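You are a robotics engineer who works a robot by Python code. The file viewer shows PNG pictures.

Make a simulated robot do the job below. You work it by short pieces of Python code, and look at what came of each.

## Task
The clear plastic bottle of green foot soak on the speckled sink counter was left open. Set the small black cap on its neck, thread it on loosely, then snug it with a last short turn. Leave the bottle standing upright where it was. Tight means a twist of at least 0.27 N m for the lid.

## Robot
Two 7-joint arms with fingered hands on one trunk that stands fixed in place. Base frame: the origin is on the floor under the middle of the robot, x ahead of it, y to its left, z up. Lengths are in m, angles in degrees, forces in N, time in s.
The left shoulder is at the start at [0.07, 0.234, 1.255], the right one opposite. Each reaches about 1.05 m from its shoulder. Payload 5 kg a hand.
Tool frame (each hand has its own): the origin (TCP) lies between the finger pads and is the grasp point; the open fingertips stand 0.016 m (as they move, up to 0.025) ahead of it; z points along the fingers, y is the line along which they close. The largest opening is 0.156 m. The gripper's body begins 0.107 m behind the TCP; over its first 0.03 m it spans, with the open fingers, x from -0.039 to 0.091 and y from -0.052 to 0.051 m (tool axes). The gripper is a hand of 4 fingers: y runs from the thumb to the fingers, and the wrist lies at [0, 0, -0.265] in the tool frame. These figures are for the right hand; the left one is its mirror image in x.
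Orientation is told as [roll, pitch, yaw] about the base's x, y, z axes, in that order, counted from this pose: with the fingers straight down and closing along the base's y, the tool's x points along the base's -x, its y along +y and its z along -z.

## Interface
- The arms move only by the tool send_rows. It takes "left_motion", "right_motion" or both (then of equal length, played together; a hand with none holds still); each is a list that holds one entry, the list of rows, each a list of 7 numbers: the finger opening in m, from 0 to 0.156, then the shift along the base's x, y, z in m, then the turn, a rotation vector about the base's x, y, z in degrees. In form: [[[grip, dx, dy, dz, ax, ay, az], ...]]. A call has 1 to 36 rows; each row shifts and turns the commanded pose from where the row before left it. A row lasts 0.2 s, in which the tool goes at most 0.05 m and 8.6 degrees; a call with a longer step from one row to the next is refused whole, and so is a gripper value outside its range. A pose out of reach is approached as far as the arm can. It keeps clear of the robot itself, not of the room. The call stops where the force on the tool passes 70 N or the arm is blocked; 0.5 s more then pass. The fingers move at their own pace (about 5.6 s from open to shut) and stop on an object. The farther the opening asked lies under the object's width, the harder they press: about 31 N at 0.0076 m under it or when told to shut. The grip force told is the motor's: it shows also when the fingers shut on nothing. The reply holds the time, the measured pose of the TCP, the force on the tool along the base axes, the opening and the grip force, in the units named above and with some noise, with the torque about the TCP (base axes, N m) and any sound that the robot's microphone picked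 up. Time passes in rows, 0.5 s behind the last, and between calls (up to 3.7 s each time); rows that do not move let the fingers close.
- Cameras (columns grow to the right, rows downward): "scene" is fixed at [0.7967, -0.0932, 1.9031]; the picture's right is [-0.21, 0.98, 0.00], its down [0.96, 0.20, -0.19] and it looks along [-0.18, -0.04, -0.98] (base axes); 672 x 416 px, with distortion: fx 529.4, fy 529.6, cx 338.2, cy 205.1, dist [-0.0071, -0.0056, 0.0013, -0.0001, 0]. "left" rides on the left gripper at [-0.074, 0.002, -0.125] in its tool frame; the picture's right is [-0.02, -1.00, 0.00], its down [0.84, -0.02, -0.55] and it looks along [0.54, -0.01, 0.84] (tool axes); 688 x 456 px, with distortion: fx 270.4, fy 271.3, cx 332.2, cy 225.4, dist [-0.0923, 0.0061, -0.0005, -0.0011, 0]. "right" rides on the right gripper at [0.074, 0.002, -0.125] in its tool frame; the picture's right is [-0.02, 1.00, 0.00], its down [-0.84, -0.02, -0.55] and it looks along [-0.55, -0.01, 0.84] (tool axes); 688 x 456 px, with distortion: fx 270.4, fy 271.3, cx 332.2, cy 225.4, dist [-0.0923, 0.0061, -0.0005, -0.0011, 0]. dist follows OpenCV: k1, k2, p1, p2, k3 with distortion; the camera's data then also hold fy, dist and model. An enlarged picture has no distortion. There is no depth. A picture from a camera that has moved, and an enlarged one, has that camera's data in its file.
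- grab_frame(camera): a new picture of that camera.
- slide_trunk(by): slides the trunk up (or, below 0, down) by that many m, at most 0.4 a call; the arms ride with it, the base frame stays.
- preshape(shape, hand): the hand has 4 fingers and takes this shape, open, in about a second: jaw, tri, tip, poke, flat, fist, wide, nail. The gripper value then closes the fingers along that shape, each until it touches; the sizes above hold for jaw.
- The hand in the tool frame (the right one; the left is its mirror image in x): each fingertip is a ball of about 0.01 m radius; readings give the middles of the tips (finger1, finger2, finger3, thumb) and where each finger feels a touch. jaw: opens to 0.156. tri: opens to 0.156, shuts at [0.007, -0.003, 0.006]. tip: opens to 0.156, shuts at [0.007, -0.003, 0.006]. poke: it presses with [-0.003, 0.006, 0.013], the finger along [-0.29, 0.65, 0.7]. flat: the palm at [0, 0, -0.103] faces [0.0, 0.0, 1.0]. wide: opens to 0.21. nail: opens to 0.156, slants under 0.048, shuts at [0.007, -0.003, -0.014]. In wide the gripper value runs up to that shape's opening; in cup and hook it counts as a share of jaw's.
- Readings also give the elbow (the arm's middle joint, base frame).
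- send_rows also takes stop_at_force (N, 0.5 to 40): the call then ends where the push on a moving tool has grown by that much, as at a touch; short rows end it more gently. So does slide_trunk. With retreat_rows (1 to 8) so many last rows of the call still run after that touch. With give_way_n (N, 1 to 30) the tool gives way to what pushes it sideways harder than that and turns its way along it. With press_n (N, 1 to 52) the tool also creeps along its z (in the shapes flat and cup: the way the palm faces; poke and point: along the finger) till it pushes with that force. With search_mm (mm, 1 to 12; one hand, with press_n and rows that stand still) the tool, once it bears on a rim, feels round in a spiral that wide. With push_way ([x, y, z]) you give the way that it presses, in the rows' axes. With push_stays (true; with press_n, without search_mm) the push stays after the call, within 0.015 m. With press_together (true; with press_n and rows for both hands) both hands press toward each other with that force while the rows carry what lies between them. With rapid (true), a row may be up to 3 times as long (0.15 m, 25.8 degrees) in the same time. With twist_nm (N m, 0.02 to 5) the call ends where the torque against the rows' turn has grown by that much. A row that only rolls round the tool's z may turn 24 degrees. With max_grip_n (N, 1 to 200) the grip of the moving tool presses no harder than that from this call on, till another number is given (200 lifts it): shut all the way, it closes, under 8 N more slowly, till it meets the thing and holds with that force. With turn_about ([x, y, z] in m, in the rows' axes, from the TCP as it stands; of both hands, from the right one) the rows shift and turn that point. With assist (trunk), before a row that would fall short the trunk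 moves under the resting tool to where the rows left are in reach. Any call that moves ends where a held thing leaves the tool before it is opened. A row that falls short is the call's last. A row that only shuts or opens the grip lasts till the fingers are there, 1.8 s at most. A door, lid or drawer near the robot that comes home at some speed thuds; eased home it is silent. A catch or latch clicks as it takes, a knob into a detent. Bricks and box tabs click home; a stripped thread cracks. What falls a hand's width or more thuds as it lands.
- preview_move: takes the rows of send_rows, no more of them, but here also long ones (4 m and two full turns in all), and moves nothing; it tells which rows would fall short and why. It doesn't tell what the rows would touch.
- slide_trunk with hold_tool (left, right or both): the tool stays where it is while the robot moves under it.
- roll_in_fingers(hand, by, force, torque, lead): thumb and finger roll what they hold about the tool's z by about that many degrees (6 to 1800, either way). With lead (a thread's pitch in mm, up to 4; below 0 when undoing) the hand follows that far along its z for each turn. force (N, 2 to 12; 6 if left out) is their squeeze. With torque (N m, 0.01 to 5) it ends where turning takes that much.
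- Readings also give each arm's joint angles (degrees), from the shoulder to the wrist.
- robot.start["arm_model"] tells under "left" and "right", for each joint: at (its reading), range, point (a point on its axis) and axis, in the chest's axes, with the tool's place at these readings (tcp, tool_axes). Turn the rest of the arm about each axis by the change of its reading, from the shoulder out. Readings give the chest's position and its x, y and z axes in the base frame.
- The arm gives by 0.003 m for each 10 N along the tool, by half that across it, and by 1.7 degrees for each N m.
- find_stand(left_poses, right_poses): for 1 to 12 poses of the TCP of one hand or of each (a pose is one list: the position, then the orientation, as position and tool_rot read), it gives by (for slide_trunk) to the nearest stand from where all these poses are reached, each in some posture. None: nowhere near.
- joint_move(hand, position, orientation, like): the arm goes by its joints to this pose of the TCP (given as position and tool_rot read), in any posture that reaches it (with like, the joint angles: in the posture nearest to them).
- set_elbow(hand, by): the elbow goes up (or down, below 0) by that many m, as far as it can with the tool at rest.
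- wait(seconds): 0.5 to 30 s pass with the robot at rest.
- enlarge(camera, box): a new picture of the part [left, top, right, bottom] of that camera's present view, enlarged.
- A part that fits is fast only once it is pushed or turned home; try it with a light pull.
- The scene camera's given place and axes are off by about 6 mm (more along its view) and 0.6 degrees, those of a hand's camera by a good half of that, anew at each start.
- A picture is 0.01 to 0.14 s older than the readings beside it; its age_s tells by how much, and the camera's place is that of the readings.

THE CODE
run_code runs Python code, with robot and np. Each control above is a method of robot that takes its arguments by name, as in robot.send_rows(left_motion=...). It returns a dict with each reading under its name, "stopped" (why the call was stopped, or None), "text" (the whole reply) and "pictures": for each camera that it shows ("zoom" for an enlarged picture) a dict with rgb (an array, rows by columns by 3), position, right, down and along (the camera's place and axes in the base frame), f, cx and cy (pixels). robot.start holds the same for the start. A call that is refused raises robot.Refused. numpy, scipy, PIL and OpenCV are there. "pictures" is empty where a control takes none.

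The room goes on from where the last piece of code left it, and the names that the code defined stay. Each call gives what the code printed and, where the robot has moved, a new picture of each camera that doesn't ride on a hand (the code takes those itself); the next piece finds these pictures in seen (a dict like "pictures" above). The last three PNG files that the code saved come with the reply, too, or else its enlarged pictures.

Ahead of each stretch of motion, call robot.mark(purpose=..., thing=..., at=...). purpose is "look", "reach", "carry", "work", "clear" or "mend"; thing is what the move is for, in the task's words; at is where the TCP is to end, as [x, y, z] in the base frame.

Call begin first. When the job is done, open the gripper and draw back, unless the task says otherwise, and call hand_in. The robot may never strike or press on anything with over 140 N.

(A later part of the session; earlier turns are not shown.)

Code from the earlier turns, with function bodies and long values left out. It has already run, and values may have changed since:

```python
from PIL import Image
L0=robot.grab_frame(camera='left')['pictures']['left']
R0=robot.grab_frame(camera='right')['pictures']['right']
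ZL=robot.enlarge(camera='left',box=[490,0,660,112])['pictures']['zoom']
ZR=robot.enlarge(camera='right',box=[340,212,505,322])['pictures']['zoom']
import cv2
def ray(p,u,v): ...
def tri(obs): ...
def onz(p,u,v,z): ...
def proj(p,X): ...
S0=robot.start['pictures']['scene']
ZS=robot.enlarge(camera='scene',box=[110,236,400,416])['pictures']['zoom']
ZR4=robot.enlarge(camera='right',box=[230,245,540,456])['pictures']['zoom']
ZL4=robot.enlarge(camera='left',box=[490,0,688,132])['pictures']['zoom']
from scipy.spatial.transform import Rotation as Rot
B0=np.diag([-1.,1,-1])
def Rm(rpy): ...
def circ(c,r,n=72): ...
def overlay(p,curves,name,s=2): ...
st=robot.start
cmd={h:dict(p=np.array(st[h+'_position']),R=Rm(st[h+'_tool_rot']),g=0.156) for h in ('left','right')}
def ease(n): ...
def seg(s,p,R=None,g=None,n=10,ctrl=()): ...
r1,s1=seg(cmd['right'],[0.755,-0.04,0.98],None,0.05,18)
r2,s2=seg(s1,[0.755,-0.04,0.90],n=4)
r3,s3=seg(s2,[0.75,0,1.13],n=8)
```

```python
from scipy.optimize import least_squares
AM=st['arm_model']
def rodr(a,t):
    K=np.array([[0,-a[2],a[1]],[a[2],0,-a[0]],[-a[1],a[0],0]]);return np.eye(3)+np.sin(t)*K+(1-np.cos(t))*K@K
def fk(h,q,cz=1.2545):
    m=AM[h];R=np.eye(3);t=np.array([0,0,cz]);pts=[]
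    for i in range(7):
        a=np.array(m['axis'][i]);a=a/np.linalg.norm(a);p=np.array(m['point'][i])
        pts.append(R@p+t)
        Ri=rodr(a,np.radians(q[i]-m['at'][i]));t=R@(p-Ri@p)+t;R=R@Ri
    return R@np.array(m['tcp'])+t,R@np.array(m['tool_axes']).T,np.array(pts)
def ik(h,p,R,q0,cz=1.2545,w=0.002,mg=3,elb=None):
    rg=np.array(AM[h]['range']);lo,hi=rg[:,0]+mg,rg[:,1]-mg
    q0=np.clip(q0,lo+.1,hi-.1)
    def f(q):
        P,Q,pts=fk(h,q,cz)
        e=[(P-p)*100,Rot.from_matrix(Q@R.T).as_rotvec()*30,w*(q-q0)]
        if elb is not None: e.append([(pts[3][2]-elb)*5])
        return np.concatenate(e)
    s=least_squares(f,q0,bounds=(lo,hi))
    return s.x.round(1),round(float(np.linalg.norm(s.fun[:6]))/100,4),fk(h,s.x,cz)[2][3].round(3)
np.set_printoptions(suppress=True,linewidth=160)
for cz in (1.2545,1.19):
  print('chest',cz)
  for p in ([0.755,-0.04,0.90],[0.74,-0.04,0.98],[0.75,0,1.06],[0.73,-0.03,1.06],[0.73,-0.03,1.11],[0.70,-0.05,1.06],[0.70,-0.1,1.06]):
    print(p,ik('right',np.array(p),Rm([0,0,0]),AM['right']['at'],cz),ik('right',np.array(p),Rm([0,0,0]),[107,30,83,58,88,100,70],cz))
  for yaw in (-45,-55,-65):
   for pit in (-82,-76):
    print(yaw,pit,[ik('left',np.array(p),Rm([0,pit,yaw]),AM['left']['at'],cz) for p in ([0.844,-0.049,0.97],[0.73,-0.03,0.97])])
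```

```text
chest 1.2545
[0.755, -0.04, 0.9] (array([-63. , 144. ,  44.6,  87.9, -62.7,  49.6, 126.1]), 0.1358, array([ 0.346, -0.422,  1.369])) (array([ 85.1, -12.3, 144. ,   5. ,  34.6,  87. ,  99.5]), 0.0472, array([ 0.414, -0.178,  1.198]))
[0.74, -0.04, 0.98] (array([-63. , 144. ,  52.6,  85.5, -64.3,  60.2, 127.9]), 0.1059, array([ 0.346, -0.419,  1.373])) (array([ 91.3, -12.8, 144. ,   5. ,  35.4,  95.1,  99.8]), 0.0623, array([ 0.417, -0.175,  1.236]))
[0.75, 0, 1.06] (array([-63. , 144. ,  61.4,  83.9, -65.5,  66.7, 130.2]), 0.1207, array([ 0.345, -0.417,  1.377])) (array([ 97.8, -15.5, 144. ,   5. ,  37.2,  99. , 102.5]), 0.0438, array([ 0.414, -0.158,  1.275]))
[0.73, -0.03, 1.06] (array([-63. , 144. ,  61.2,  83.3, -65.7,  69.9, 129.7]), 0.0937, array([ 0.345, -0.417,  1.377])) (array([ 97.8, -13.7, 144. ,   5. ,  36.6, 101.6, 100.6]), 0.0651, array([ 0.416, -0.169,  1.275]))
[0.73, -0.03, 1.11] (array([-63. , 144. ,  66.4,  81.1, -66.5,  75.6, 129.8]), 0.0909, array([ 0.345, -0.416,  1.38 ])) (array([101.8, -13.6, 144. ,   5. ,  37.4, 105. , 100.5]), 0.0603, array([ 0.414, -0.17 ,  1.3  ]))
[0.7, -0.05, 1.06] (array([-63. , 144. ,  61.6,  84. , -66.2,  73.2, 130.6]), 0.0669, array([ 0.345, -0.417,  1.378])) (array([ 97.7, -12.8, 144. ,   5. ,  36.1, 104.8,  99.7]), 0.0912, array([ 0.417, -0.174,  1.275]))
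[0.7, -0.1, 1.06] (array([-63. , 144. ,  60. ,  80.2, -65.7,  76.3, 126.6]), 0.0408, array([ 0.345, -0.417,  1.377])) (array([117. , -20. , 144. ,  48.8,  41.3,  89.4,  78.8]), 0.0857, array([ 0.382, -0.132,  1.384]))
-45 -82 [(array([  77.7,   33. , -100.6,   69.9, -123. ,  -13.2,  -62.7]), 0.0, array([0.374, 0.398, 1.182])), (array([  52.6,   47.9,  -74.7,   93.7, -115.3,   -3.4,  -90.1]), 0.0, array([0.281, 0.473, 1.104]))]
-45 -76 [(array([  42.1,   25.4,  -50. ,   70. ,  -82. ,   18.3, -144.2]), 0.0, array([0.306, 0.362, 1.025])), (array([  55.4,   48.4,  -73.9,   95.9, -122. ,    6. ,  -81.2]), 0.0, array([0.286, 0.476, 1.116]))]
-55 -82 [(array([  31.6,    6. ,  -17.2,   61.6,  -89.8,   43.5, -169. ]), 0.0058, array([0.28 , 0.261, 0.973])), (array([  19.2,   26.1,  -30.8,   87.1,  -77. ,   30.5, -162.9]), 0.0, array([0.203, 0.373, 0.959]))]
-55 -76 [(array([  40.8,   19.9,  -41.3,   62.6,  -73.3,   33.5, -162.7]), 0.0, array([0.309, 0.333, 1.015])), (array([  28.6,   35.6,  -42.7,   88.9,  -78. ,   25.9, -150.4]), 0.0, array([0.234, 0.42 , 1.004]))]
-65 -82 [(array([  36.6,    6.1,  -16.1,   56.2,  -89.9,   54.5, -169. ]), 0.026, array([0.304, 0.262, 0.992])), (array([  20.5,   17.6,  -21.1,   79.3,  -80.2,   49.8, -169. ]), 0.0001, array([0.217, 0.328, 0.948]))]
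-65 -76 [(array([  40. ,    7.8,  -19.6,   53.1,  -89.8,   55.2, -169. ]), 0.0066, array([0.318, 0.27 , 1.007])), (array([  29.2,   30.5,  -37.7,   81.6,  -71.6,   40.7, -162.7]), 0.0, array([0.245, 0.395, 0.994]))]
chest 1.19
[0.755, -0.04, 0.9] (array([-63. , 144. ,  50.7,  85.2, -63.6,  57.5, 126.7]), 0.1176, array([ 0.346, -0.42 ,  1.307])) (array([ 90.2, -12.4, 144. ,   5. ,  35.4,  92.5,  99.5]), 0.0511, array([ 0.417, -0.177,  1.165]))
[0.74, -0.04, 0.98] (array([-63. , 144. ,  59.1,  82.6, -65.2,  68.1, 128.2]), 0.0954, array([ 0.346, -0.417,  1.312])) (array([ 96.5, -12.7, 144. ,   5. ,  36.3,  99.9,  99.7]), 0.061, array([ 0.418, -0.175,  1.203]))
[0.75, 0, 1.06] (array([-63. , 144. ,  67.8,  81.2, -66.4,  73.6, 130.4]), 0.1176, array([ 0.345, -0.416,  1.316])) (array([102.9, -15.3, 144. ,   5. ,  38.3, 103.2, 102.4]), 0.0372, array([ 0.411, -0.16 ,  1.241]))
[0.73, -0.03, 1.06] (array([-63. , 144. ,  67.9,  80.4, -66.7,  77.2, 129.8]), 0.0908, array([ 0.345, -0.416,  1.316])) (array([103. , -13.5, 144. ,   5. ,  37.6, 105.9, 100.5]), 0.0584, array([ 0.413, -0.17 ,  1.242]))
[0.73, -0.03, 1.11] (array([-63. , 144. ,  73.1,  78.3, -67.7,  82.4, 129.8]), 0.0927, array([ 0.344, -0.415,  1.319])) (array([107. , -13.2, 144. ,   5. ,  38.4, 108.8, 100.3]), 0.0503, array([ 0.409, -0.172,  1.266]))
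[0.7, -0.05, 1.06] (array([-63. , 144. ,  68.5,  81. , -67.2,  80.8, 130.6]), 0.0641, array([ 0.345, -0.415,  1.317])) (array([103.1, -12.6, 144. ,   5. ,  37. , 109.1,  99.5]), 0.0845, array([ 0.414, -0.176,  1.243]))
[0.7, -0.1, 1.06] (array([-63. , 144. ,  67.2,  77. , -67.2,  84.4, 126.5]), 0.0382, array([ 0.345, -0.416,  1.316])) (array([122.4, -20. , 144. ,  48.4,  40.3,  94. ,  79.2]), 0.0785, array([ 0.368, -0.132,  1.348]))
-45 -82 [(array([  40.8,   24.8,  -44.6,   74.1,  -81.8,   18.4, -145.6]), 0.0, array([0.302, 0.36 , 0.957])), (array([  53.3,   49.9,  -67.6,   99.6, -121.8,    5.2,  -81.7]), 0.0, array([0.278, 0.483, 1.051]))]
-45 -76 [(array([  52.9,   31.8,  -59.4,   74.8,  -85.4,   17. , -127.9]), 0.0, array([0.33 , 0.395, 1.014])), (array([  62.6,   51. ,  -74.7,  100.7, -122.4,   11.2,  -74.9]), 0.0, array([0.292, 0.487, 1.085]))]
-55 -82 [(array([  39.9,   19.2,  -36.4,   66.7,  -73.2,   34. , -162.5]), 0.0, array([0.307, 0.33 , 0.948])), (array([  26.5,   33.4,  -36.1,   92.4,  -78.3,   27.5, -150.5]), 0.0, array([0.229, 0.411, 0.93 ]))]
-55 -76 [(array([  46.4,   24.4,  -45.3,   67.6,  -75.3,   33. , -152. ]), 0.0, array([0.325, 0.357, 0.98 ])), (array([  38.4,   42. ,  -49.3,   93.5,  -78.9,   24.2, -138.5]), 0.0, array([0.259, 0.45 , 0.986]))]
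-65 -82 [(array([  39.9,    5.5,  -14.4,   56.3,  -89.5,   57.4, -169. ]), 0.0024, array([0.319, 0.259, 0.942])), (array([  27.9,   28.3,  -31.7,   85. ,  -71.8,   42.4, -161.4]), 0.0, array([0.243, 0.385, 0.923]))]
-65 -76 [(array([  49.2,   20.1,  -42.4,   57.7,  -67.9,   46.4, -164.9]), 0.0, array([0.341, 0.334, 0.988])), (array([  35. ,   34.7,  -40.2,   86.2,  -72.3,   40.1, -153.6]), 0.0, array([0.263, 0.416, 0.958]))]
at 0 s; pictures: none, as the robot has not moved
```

```python
rng=np.random.default_rng(0)
def allik(h,p,R,cz=1.2545,N=40):
    rg=np.array(AM[h]['range']);out=[]
    for i in range(N):
        q,e,el=ik(h,np.array(p),R,rng.uniform(rg[:,0],rg[:,1]),cz,w=0.0005)
        if e<0.001: out.append((round(float(np.minimum(q-rg[:,0],rg[:,1]-q).min()),1),q,el))
    return sorted(out,key=lambda o:-o[0])
for p in ([0.755,-0.04,0.90],[0.73,-0.03,1.06]):
    print(p)
    for o in allik('right',p,Rm([0,0,0])): print(o)
```

```text
[0.755, -0.04, 0.9]
(30.9, array([ 82.8,  16.8, -91.5,  67.5,  85. , -84.1, -38.9]), array([ 0.413, -0.304,  1.211]))
(17.3, array([ 65.7,  12. , -63.8,  66. ,  59.7, -97.7, -43.7]), array([ 0.395, -0.278,  1.124]))
(9.1, array([  55.3,    1.6,  -42. ,   62.7,   35.8, -105.9,  -52.7]), array([ 0.373, -0.221,  1.075]))
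(6.9, array([  52. ,   -5.4,  -30.9,   60.3,   21.9, -108.1,  -58.9]), array([ 0.362, -0.184,  1.062]))
(6.9, array([  51.9,   -5.6,  -30.5,   60.2,   21.5, -108.1,  -59.1]), array([ 0.361, -0.182,  1.062]))
(3.0, array([ 104.7,    5.5, -144. ,   49.3,  -40.3,   65.3,  114.8]), array([ 0.417, -0.248,  1.318]))
(3.0, array([  55.7,    0.2,  -22.2,   52.7, -161. ,  105.4,  108. ]), array([ 0.377, -0.223,  1.082]))
(3.0, array([ 104.7,    5.5, -144. ,   49.3,  -40.3,   65.3,  114.8]), array([ 0.417, -0.248,  1.318]))
(3.0, array([ 49.5, -20. ,  12. ,  60.6, 156.8, 107.9,  89.9]), array([ 0.344, -0.12 ,  1.063]))
(3.0, array([  55.7,    0.2,  -22.2,   52.7, -161. ,  105.4,  108. ]), array([ 0.377, -0.223,  1.082]))
(3.0, array([  55.7,    0.2,  -22.2,   52.7, -161. ,  105.4,  108. ]), array([ 0.377, -0.223,  1.082]))
(3.0, array([ 49.5, -17.7,   8.6,  59.8, 161. , 108.3,  91.8]), array([ 0.347, -0.131,  1.061]))
[0.73, -0.03, 1.06]
(33.8, array([ 112.4,   15.9, -112.8,   74.2,  115.4,  -81.2,  -38. ]), array([ 0.395, -0.301,  1.375]))
(28.1, array([ 105.3,   16.5, -109.1,   54.7,  -69.6,   86.9,  125.2]), array([ 0.406, -0.304,  1.336]))
(26.9, array([ 103.9,   16.9, -106.2,   54.6,  -72.2,   88.1,  125.5]), array([ 0.407, -0.305,  1.329]))
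(26.0, array([ 111.2,   14.5, -121. ,   55.6,  -58.6,   82.3,  123.2]), array([ 0.4  , -0.294,  1.364]))
(20.2, array([ 95.2,  19.7, -88. ,  75.2,  93.8, -94.8, -34.2]), array([ 0.41 , -0.321,  1.287]))
(16.2, array([ 115.8,   11.9, -130.8,   56.5,  -49. ,   78.5,  120.9]), array([ 0.393, -0.282,  1.387]))
(12.6, array([  86. ,   16.3,  -70.7,   54.4, -103.9,  102.4,  126. ]), array([ 0.416, -0.302,  1.242]))
(10.9, array([  83.9,   15.6,  -66.4,   54.6, -107.9,  104.1,  125.5]), array([ 0.416, -0.299,  1.231]))
(3.0, array([  74.5,   12.9,  -57.9,   74.3,   66.2, -112. ,  -37.6]), array([ 0.411, -0.285,  1.179]))
(3.0, array([  74.5,   12.9,  -57.9,   74.3,   66.2, -112. ,  -37.6]), array([ 0.411, -0.285,  1.179]))
(3.0, array([  74.5,   12.9,  -57.9,   74.3,   66.2, -112. ,  -37.6]), array([ 0.411, -0.285,  1.179]))
at 0 s; pictures: none, as the robot has not moved
```

```python
q0=np.array(AM['right']['at'])
def dseg(P,a,b):
    t=np.clip((P-a)@(b-a)/((b-a)@(b-a)),0,1);return np.linalg.norm(P-a-t*(b-a))
for p,yaw in (([0.70,-0.04,1.05],0),([0.58,-0.12,1.2],0),([0.5,-0.2,1.2],0)):
    print(p)
    sols=allik('right',p,Rm([0,0,yaw]),N=50)
    a=fk('right',q0)[0]
    for m,q,el in sols:
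        path=np.array([fk('right',q0+(q-q0)*t)[0] for t in np.linspace(0,1,21)])
        print(m,q,el,'dev',round(max(dseg(P,a,np.array(p)) for P in path),3),path[[5,10,15]].round(2).tolist())
```

```text
5]]
20.9 [ 94.5  25.1 -88.1  84.6  93.7 -94.1 -30.3] [ 0.401 -0.353  1.282] dev 0.483 [[0.65, -0.33, 1.48], [0.8, -0.55, 1.41], [0.9, -0.3, 1.14]]
18.1 [ 91.1  23.1 -83.2  64.  -92.3  96.9 130.9] [ 0.406 -0.341  1.265] dev 0.257 [[0.52, -0.43, 1.25], [0.59, -0.42, 1.11], [0.66, -0.22, 1.04]]
17.3 [ 117.8   16.9 -129.7   66.1  -52.2   76.1  124.9] [ 0.383 -0.312  1.397] dev 0.205 [[0.52, -0.41, 1.24], [0.61, -0.31, 1.12], [0.64, -0.08, 1.05]]
11.3 [  82.6   21.3  -68.5   64.3 -104.7  103.7  130. ] [ 0.407 -0.333  1.223] dev 0.271 [[0.52, -0.43, 1.25], [0.58, -0.44, 1.11], [0.67, -0.25, 1.03]]
4.5 [  74.4   17.7  -53.7   65.2 -118.3  110.5  127.5] [ 0.405 -0.315  1.181] dev 0.285 [[0.52, -0.43, 1.25], [0.58, -0.45, 1.11], [0.67, -0.28, 1.02]]
3.0 [  72.7   16.6  -50.5   65.5 -121.5  112.   126.7] [ 0.404 -0.31   1.172] dev 0.288 [[0.52, -0.43, 1.25], [0.58, -0.46, 1.11], [0.67, -0.28, 1.02]]
3.0 [  72.4   18.4  -59.1   84.    69.3 -112.   -33.1] [ 0.401 -0.318  1.167] dev 0.512 [[0.66, -0.32, 1.48], [0.8, -0.59, 1.42], [0.89, -0.4, 1.12]]
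3.0 [  72.4   18.4  -59.1   84.    69.3 -112.   -33.1] [ 0.401 -0.318  1.167] dev 0.512 [[0.66, -0.32, 1.48], [0.8, -0.59, 1.42], [0.89, -0.4, 1.12]]
3.0 [  72.4   18.4  -59.1   84.    69.3 -112.   -33.1] [ 0.401 -0.318  1.167] dev 0.512 [[0.66, -0.32, 1.48], [0.8, -0.59, 1.42], [0.89, -0.4, 1.12]]
[0.58, -0.12, 1.2]
24.4 [ 133.1   40.5 -110.3  106.4  123.   -90.6  -29.9] [ 0.287 -0.439  1.443] dev 0.444 [[0.6, -0.29, 1.52], [0.73, -0.47, 1.53], [0.8, -0.23, 1.33]]
23.2 [ 131.    41.3 -107.9  106.5  121.6  -91.8  -29.1] [ 0.291 -0.442  1.434] dev 0.447 [[0.6, -0.29, 1.52], [0.73, -0.48, 1.53], [0.8, -0.24, 1.33]]
16.7 [119.8  43.6 -95.3 107.  115.2 -98.3 -25.7] [ 0.312 -0.452  1.39 ] dev 0.456 [[0.61, -0.28, 1.52], [0.73, -0.49, 1.54], [0.8, -0.28, 1.32]]
16.1 [ 119.4   42.1 -101.6   88.8  -68.6   98.9  136.1] [ 0.319 -0.446  1.387] dev 0.175 [[0.48, -0.39, 1.27], [0.52, -0.36, 1.21], [0.56, -0.21, 1.19]]
13.2 [114.4  42.5 -95.   88.6 -72.2 101.8 137.2] [ 0.327 -0.447  1.368] dev 0.178 [[0.48, -0.39, 1.27], [0.52, -0.37, 1.21], [0.56, -0.23, 1.19]]
10.0 [ 108.1   43.9  -82.2  107.4  109.1 -105.   -23.1] [ 0.33  -0.454  1.345] dev 0.462 [[0.61, -0.27, 1.52], [0.72, -0.5, 1.54], [0.8, -0.32, 1.31]]
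9.1 [-51.7 137.9  75.2 106.7 120.  -93.4 -28.2] [ 0.296 -0.445  1.423] dev 0.388 [[0.58, 0.03, 1.4], [0.73, 0.02, 1.53], [0.78, -0.08, 1.38]]
8.2 [-54.9 138.8  70.8  89.1 -64.3  95.5 134.7] [ 0.309 -0.442  1.41 ] dev 0.004 [[0.51, -0.2, 1.24], [0.53, -0.17, 1.23], [0.56, -0.14, 1.21]]
7.1 [-50.2 139.9  64.6  89.4 -60.7  92.8 133.2] [ 0.3   -0.437  1.428] dev 0.003 [[0.51, -0.2, 1.25], [0.53, -0.17, 1.23], [0.56, -0.14, 1.22]]
6.4 [-44.  140.6  66.4 106.2 124.9 -88.8 -31. ] [ 0.281 -0.434  1.454] dev 0.386 [[0.58, 0.02, 1.4], [0.73, 0.01, 1.53], [0.78, -0.09, 1.38]]
5.0 [-40.9 142.   62.8 106.  127.2 -86.9 -32.4] [ 0.274 -0.427  1.468] dev 0.385 [[0.58, 0.02, 1.4], [0.73, 0.01, 1.53], [0.78, -0.1, 1.38]]
4.6 [100.3  41.3 -76.6  88.2 -82.4 110.4 139.2] [ 0.349 -0.442  1.313] dev 0.183 [[0.48, -0.39, 1.27], [0.51, -0.39, 1.2], [0.56, -0.26, 1.18]]
3.7 [-38.5 143.3  59.9 105.8 129.2 -85.3 -33.6] [ 0.269 -0.421  1.478] dev 0.384 [[0.58, 0.02, 1.4], [0.73, 0.01, 1.53], [0.79, -0.1, 1.38]]
3.0 [-40.1 144.   50.8  90.3 -51.7  86.5 129.1] [ 0.278 -0.42   1.47 ] dev 0.008 [[0.51, -0.21, 1.25], [0.54, -0.18, 1.23], [0.56, -0.15, 1.22]]
3.0 [  96.8   42.3  -69.6  107.7  103.2 -112.   -21.1] [ 0.347 -0.447  1.299] dev 0.467 [[0.62, -0.26, 1.52], [0.73, -0.51, 1.55], [0.8, -0.34, 1.3]]
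3.0 [ 150.1   28.7 -144.    91.7  -39.9   79.6  122.6] [ 0.251 -0.386  1.516] dev 0.146 [[0.49, -0.37, 1.27], [0.54, -0.26, 1.22], [0.54, -0.07, 1.2]]
3.0 [-40.1 144.   50.8  90.3 -51.7  86.5 129.1] [ 0.278 -0.42   1.47 ] dev 0.008 [[0.51, -0.21, 1.25], [0.54, -0.18, 1.23], [0.56, -0.15, 1.22]]
3.0 [-40.1 144.   50.8  90.3 -51.7  86.5 129.1] [ 0.278 -0.42   1.47 ] dev 0.008 [[0.51, -0.21, 1.25], [0.54, -0.18, 1.23], [0.56, -0.15, 1.22]]
3.0 [-40.1 144.   50.8  90.3 -51.7  86.5 129.1] [ 0.278 -0.42   1.47 ] dev 0.008 [[0.51, -0.21, 1.25], [0.54, -0.18, 1.23], [0.56, -0.15, 1.22]]
3.0 [ 97.8  40.8 -73.2  88.2 -84.3 112.  139.4] [ 0.352 -0.439  1.303] dev 0.184 [[0.48, -0.39, 1.27], [0.51, -0.39, 1.2], [0.56, -0.26, 1.17]]
3.0 [ 150.1   28.7 -144.    91.7  -39.9   79.6  122.6] [ 0.251 -0.386  1.516] dev 0.146 [[0.49, -0.37, 1.27], [0.54, -0.26, 1.22], [0.54, -0.07, 1.2]]
3.0 [-40.1 144.   50.8  90.3 -51.7  86.5 129.1] [ 0.278 -0.42   1.47 ] dev 0.008 [[0.51, -0.21, 1.25], [0.54, -0.18, 1.23], [0.56, -0.15, 1.22]]
3.0 [-40.1 144.   50.8  90.3 -51.7  86.5 129.1] [ 0.278 -0.42   1.47 ] dev 0.008 [[0.51, -0.21, 1.25], [0.54, -0.18, 1.23], [0.56, -0.15, 1.22]]
3.0 [  96.8   42.3  -69.6  107.7  103.2 -112.   -21.1] [ 0.347 -0.447  1.299] dev 0.467 [[0.62, -0.26, 1.52], [0.73, -0.51, 1.55], [0.8, -0.34, 1.3]]
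3.0 [-40.1 144.   50.8  90.3 -51.7  86.5 129.1] [ 0.278 -0.42   1.47 ] dev 0.008 [[0.51, -0.21, 1.25], [0.54, -0.18, 1.23], [0.56, -0.15, 1.22]]
3.0 [-40.1 144.   50.8  90.3 -51.7  86.5 129.1] [ 0.278 -0.42   1.47 ] dev 0.008 [[0.51, -0.21, 1.25], [0.54, -0.18, 1.23], [0.56, -0.15, 1.22]]
[0.5, -0.2, 1.2]
21.1 [-36.1 122.2  64.2 122.9 123.9 -93.9 -30.2] [ 0.206 -0.515  1.418] dev 0.398 [[0.56, 0.02, 1.41], [0.69, -0.02, 1.53], [0.72, -0.15, 1.37]]
15.8 [-21.6 131.2  36.2 107.1 -51.6  86.  126.5] [ 0.185 -0.485  1.473] dev 0.001 [[0.49, -0.22, 1.24], [0.49, -0.21, 1.23], [0.5, -0.21, 1.21]]
14.2 [-19.5 132.8  33.4 107.3 -49.8  84.6 125.3] [ 0.18  -0.479  1.483] dev 0.0 [[0.49, -0.22, 1.24], [0.49, -0.21, 1.23], [0.5, -0.21, 1.21]]
13.9 [ 126.1   61.3  -96.9  123.3  118.3 -101.1  -26.3] [ 0.231 -0.526  1.368] dev 0.431 [[0.59, -0.25, 1.51], [0.67, -0.46, 1.57], [0.72, -0.32, 1.34]]
13.4 [ -52.6  118.8   81.8  123.3  118.7 -100.7  -26.5] [ 0.23  -0.526  1.371] dev 0.407 [[0.56, 0.03, 1.4], [0.69, -0.0, 1.53], [0.72, -0.13, 1.36]]
12.5 [ 122.4   61.6  -92.9  123.4  117.3 -102.5  -25.6] [ 0.236 -0.527  1.358] dev 0.432 [[0.59, -0.25, 1.51], [0.67, -0.46, 1.57], [0.72, -0.33, 1.34]]
12.3 [ 122.    61.7  -92.5  123.4  117.2 -102.7  -25.5] [ 0.236 -0.527  1.357] dev 0.432 [[0.59, -0.25, 1.51], [0.67, -0.46, 1.57], [0.72, -0.33, 1.34]]
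12.3 [ 123.    60.  -100.9  105.6  -69.3  102.7  136.3] [ 0.244 -0.522  1.36 ] dev 0.169 [[0.46, -0.38, 1.27], [0.46, -0.37, 1.22], [0.49, -0.26, 1.2]]
9.1 [ 113.4   61.8  -83.4  123.5  115.  -105.9  -24. ] [ 0.247 -0.528  1.336] dev 0.433 [[0.59, -0.24, 1.51], [0.67, -0.46, 1.57], [0.72, -0.35, 1.34]]
7.9 [-13.2 139.1  24.5 108.1 -43.2  79.9 120.6] [ 0.162 -0.453  1.515] dev 0.001 [[0.49, -0.22, 1.24], [0.49, -0.21, 1.23], [0.5, -0.21, 1.21]]
6.2 [ 105.9   61.4  -75.5  123.7  113.2 -108.8  -22.8] [ 0.256 -0.527  1.316] dev 0.433 [[0.6, -0.23, 1.51], [0.68, -0.45, 1.57], [0.72, -0.35, 1.33]]
6.2 [107.7  59.9 -83.1 105.3 -74.9 108.8 138.4] [ 0.263 -0.521  1.32 ] dev 0.168 [[0.46, -0.37, 1.27], [0.46, -0.38, 1.22], [0.48, -0.29, 1.19]]
3.0 [  98.    60.3  -67.1  123.8  111.1 -112.   -21.6] [ 0.266 -0.524  1.295] dev 0.433 [[0.6, -0.22, 1.51], [0.68, -0.45, 1.57], [0.72, -0.36, 1.33]]
3.0 [100.   58.9 -74.2 105.1 -77.9 112.  139.3] [ 0.273 -0.518  1.3  ] dev 0.168 [[0.46, -0.37, 1.27], [0.46, -0.38, 1.22], [0.48, -0.29, 1.19]]
3.0 [ -9.7 144.   19.2 108.8 -38.2  76.8 116.9] [ 0.15  -0.431  1.536] dev 0.001 [[0.49, -0.22, 1.24], [0.49, -0.21, 1.23], [0.5, -0.21, 1.22]]
3.0 [ -9.7 144.   19.2 108.8 -38.2  76.8 116.9] [ 0.15  -0.431  1.536] dev 0.001 [[0.49, -0.22, 1.24], [0.49, -0.21, 1.23], [0.5, -0.21, 1.22]]
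3.0 [ -9.7 144.   19.2 108.8 -38.2  76.8 116.9] [ 0.15  -0.431  1.536] dev 0.001 [[0.49, -0.22, 1.24], [0.49, -0.21, 1.23], [0.5, -0.21, 1.22]]
3.0 [100.   58.9 -74.2 105.1 -77.9 112.  139.3] [ 0.273 -0.518  1.3  ] dev 0.168 [[0.46, -0.37, 1.27], [0.46, -0.38, 1.22], [0.48, -0.29, 1.19]]
3.0 [  98.    60.3  -67.1  123.8  111.1 -112.   -21.6] [ 0.266 -0.524  1.295] dev 0.433 [[0.6, -0.22, 1.51], [0.68, -0.45, 1.57], [0.72, -0.36, 1.33]]
at 0 s; pictures: none, as the robot has not moved
```

```python
def boxd(P,lo,hi): return np.linalg.norm(np.maximum(0,np.maximum(lo-P,P-hi)),axis=-1)
FR=(np.array([0.805,-0.345,0.88]),np.array([1.1,-0.10,1.22])); HD=(np.array([0.77,-0.32,0.9]),np.array([0.82,-0.27,1.12]))
hp=np.array([[x,y,z] for x in(-.042,0,.042) for y in np.linspace(-.097,.097,7) for z in (0.016,-.05,-.1)]+[[x,y,z] for x in(-.06,.091) for y in(-.06,.06) for z in(-.12,-.2,-.27)])
for p in ([0.68,-0.05,1.06],[0.67,-0.06,1.06],[0.66,-0.06,1.08],[0.66,-0.06,1.04],[0.64,-0.07,1.08]):
  for ez in (1.38,1.40,1.42):
    q,e,el=ik('right',np.array(p),Rm([0,0,-5]),[120,20,-125,75,-55,80,125],elb=ez,w=0.0002)
    F=[fk('right',q0+(q-q0)*t) for t in np.linspace(0,1,41)]
    path=np.array([f[0] for f in F])
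    cl=min(min(boxd(f[0]+hp@f[1].T,*FR).min(),boxd(f[0]+hp@f[1].T,*HD).min()) for f in F)
    print(p,q,e,el,'dev',round(max(dseg(P,a,np.array(p)) for P in path),3),'minz',path[:,2].min().round(3),'clear',round(cl,3))
```

```text
[0.68, -0.05, 1.06] [ 114.8   23.1 -120.    70.9  -61.8   80.4  134.3] 0.0 [ 0.38  -0.346  1.38 ] dev 0.205 minz 1.051 clear 0.064
[0.68, -0.05, 1.06] [ 118.8   21.1 -126.7   71.4  -55.8   77.2  132.5] 0.0 [ 0.375 -0.336  1.4  ] dev 0.197 minz 1.05 clear 0.066
[0.68, -0.05, 1.06] [ 122.8   18.6 -133.5   72.1  -49.3   74.1  130.3] 0.0 [ 0.368 -0.323  1.42 ] dev 0.189 minz 1.047 clear 0.069
[0.67, -0.06, 1.06] [ 115.1   25.6 -119.3   74.   -63.1   80.5  135.2] 0.0 [ 0.375 -0.36   1.38 ] dev 0.201 minz 1.053 clear 0.075
[0.67, -0.06, 1.06] [ 119.2   23.7 -125.8   74.4  -57.5   77.3  133.5] 0.0 [ 0.369 -0.351  1.4  ] dev 0.194 minz 1.053 clear 0.077
[0.67, -0.06, 1.06] [ 123.1   21.3 -132.4   75.1  -51.4   74.2  131.4] 0.0 [ 0.363 -0.339  1.42 ] dev 0.186 minz 1.049 clear 0.08
[0.66, -0.06, 1.08] [ 115.1   27.3 -115.7   75.6  -65.    83.3  136.7] 0.0 [ 0.371 -0.369  1.38 ] dev 0.197 minz 1.075 clear 0.088
[0.66, -0.06, 1.08] [ 119.2   25.7 -122.1   76.   -59.8   80.2  135.2] 0.0 [ 0.365 -0.361  1.4  ] dev 0.191 minz 1.073 clear 0.09
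[0.66, -0.06, 1.08] [ 123.3   23.5 -128.6   76.5  -54.1   77.1  133.3] 0.0 [ 0.359 -0.35   1.42 ] dev 0.184 minz 1.072 clear 0.09
[0.66, -0.06, 1.04] [ 115.4   26.2 -121.4   76.8  -62.8   77.7  136.3] 0.0 [ 0.373 -0.364  1.38 ] dev 0.198 minz 1.036 clear 0.081
[0.66, -0.06, 1.04] [ 119.4   24.1 -127.7   77.3  -57.4   74.6  134.6] 0.0 [ 0.368 -0.354  1.4  ] dev 0.19 minz 1.035 clear 0.084
[0.66, -0.06, 1.04] [ 123.3   21.6 -134.1   77.9  -51.4   71.4  132.4] 0.0 [ 0.363 -0.341  1.42 ] dev 0.182 minz 1.032 clear 0.087
[0.64, -0.07, 1.08] [ 115.8   30.8 -114.9   80.7  -66.4   83.4  138.7] 0.0 [ 0.361 -0.388  1.38 ] dev 0.19 minz 1.078 clear 0.105
[0.64, -0.07, 1.08] [ 119.9   29.2 -121.1   81.1  -61.7   80.4  137.2] 0.0 [ 0.356 -0.381  1.4  ] dev 0.184 minz 1.076 clear 0.109
[0.64, -0.07, 1.08] [ 124.1   27.2 -127.2   81.5  -56.6   77.3  135.5] 0.0 [ 0.35  -0.371  1.42 ] dev 0.177 minz 1.076 clear 0.11
at 0 s; pictures: none, as the robot has not moved
```

```python
robot.mark(purpose='reach',thing='small black cap',at=[0.755,-0.041,0.902])
r=robot.preshape(shape='tip',hand='right');print(r['text'])
r=robot.joint_move(hand='right',position=[0.66,-0.06,1.08],orientation=[0,0,-5],like=[122,24,-126.5,76.3,-56,78,134]);print(r['text'])
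R1=robot.grab_frame(camera='right')['pictures']['right'];L1=robot.grab_frame(camera='left')['pictures']['left']
def save(p,n,s=2): Image.fromarray(p['rgb']).resize((p['rgb'].shape[1]*s,p['rgb'].shape[0]*s),Image.LANCZOS).save(n+'.png')
save(R1,'a');save(L1,'b')
```

```text
time: 0.9
left_position: [0.7037, 0.2675, 1.237]
left_tool_rot: [0.0, 0.1, 0.1]
left_contact_force: [-1.0, -0.5, -0.5]
left_torque: [-0.01, 0.01, -0.01]
left_opening: 0.1557
left_finger_force: 0.0
left_shape: jaw
left_fingertips: [[-0.0223, 0.088, 0.0062], [0.0213, 0.0876, 0.0058], [0.0222, -0.088, 0.0058], [-0.0225, -0.0884, 0.0057]]
left_joint angles: [107.0, 39.8, -83.2, 58.4, -87.8, 111.8, -70.1]
left_elbow: [0.3473, 0.4339, 1.3403]
right_position: [0.4846, -0.2269, 1.2593]
right_tool_rot: [-0.1, -0.1, 0.0]
right_contact_force: [0.0, 0.9, 0.3]
right_torque: [0.02, 0.0, -0.01]
right_opening: 0.156
right_finger_force: 0.0
right_shape: tip
right_fingertips: [[0.0222, 0.0866, 0.0054], [-0.0226, 0.087, 0.0061], [-0.0218, -0.0869, 0.006], [0.0219, -0.0872, 0.0056]]
right_joint angles: [-4.7, 139.3, 20.5, 106.0, -39.7, 86.3, 115.9]
right_elbow: [0.1218, -0.4539, 1.5248]
trunk travel left (down, up): [-0.64, 0.3]
chest position: [-0.0001, 0.0008, 1.2545]
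chest axes: [[1.0, -0.0001, -0.0002], [0.0001, 1.0, 0.0], [0.0002, 0.0, 1.0]]
time: 8.2
left_position: [0.7038, 0.2675, 1.2371]
left_tool_rot: [0.0, 0.1, 0.1]
left_contact_force: [0.0, 1.1, 0.2]
left_torque: [0.0, -0.01, -0.04]
left_opening: 0.1557
left_finger_force: 0.1
left_shape: jaw
left_fingertips: [[-0.0223, 0.088, 0.0062], [0.0213, 0.0876, 0.0058], [0.0222, -0.088, 0.0058], [-0.0225, -0.0884, 0.0057]]
left_joint angles: [107.0, 39.7, -83.2, 58.3, -87.9, 111.9, -70.1]
left_elbow: [0.3473, 0.4339, 1.3403]
right_position: [0.6599, -0.0605, 1.081]
right_tool_rot: [0.0, 0.1, -4.9]
right_contact_force: [-0.4, -0.1, 0.0]
right_torque: [0.01, -0.01, -0.01]
right_opening: 0.156
right_finger_force: 0.0
right_shape: tip
right_fingertips: [[0.0222, 0.0866, 0.0054], [-0.0226, 0.087, 0.0061], [-0.0218, -0.0869, 0.006], [0.0219, -0.0872, 0.0056]]
right_joint angles: [120.7, 25.0, -124.3, 76.0, -57.8, 79.3, 134.3]
right_elbow: [0.3634, -0.3553, 1.4061]
trunk travel left (down, up): [-0.64, 0.3]
chest position: [0.0006, 0.0005, 1.2542]
chest axes: [[1.0, 0.0, -0.0002], [0.0, 1.0, -0.0001], [0.0002, 0.0001, 1.0]]
at 8 s; pictures: scene, a.png, b.png
```

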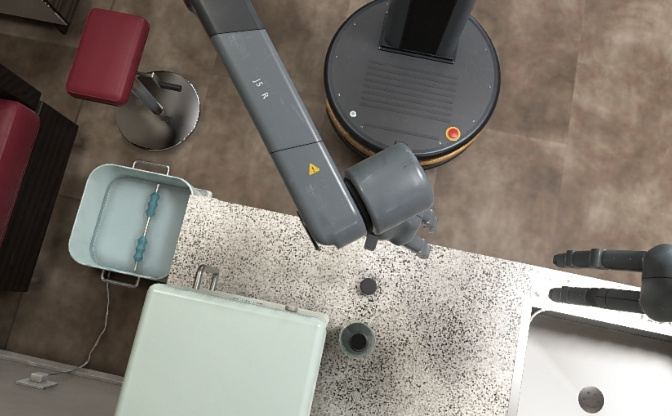

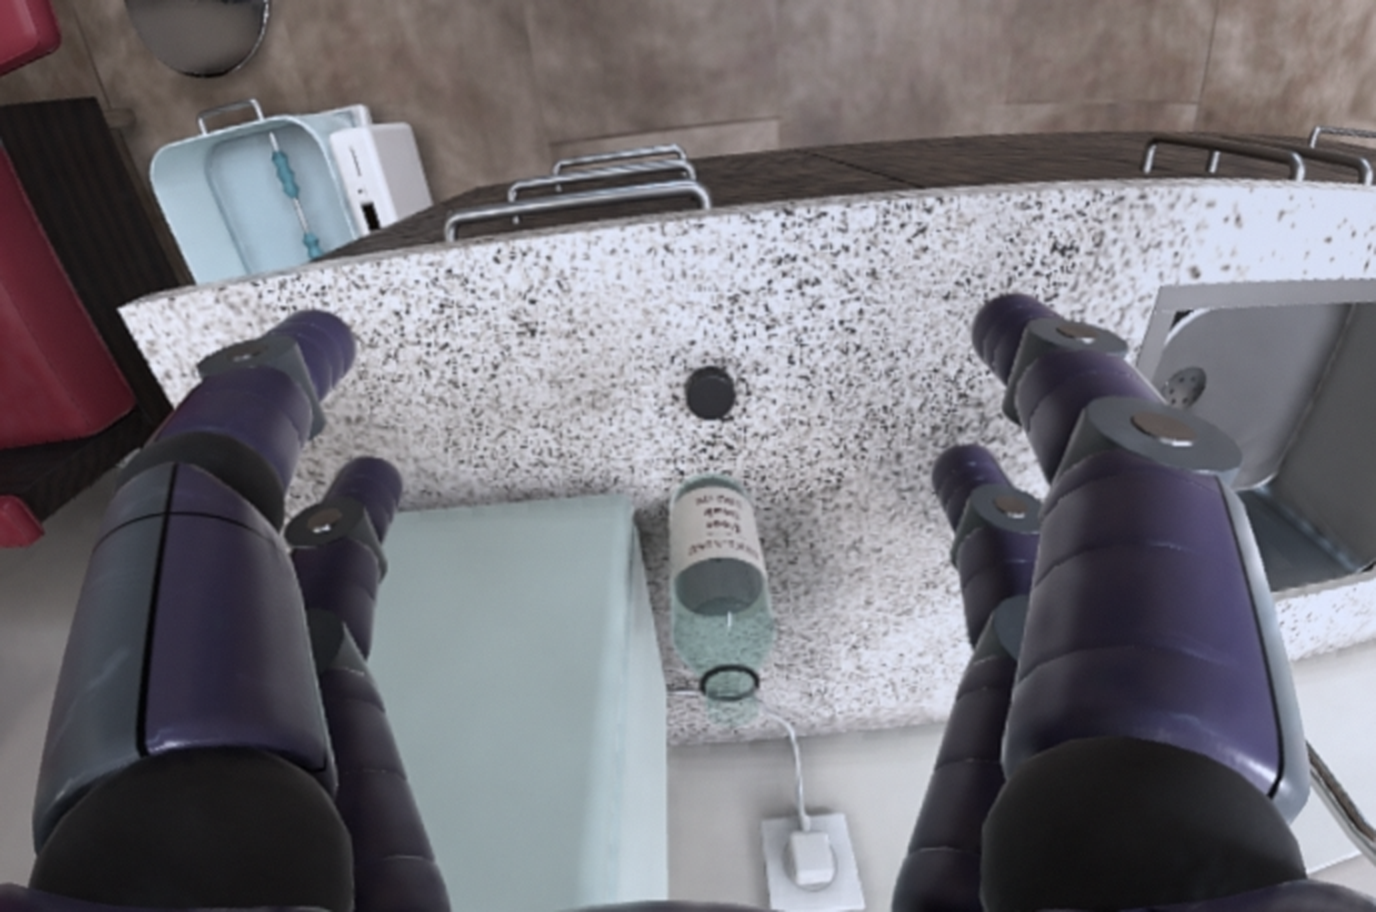

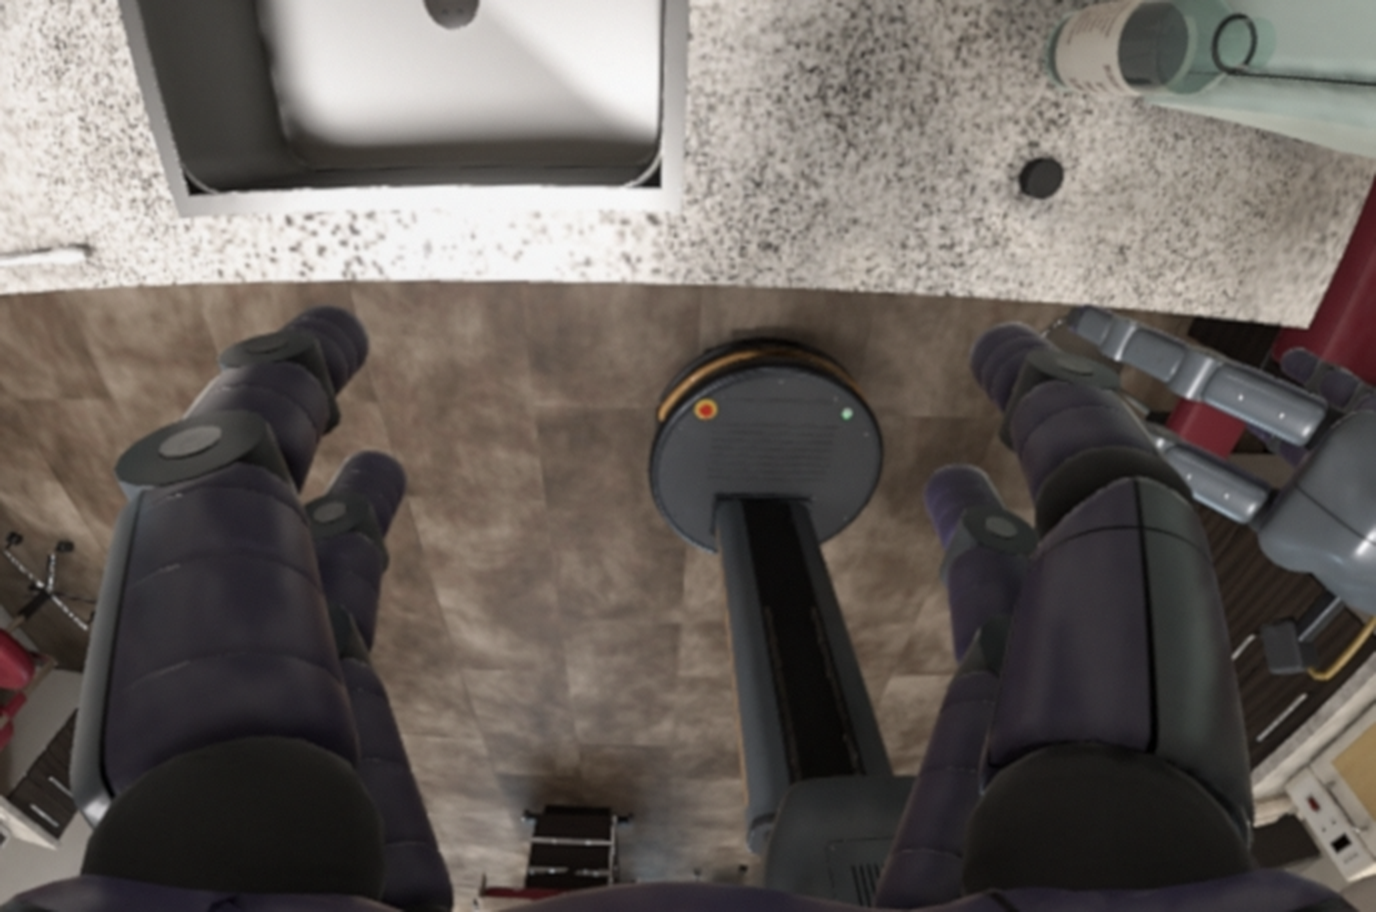

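```python
S1=seen['scene']
ZW=robot.enlarge(camera='scene',box=[240,120,480,270])['pictures']['zoom'];save(ZW,'a')
print(proj(ZW,[[0.66,-0.0605,1.346],[0.66,-0.0605,1.38]])*2)
for uv in ((317,249),(340,248),(366,235),(290,195),(270,153),(405,143),(434,195),(380,235)):
    print(uv,onz(S1,*uv,1.346)-[0.66,-0.0605,0])
ZR5=robot.enlarge(camera='right',box=[310,166,400,226])['pictures']['zoom'];save(ZR5,'b')
ZR6=robot.enlarge(camera='right',box=[250,228,470,374])['pictures']['zoom'];save(ZR6,'c')
print(fk('right',r['right_joint angles']))
```

```text
[[861.53855343 366.66616528]
 [880.85770517 325.42460981]]
(317, 249) [ 0.0838 -0.0668  1.346 ]
(340, 248) [ 0.0777 -0.0434  1.346 ]
(366, 235) [ 0.0585 -0.0193  1.346 ]
(290, 195) [ 0.0331 -0.1078  1.346 ]
(270, 153) [-0.008  -0.1397  1.346 ]
(405, 143) [-0.0499  0.0023  1.346 ]
(434, 195) [0.0008 0.0436 1.346 ]
(380, 235) [ 0.0554 -0.0048  1.346 ]
(array([ 0.66068916, -0.06059136,  1.08164334]), array([[-0.99639939,  0.08480537,  0.00016908],
       [ 0.08480528,  0.99639849,  0.00061848],
       [-0.00011632,  0.00062879, -1.00000053]]), array([[ 0.0698    , -0.157     ,  1.2546    ],
       [ 0.0698    , -0.2336    ,  1.2546    ],
       [ 0.15192998, -0.27816642,  1.30342459],
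       [ 0.36290225, -0.3575617 ,  1.40727073],
       [ 0.4856207 , -0.29249109,  1.39939369],
       [ 0.66066362, -0.06071483,  1.34624348],
       [ 0.66070855, -0.06068351,  1.29124342]]))
at 8 s; pictures: a.png, b.png, c.png
```

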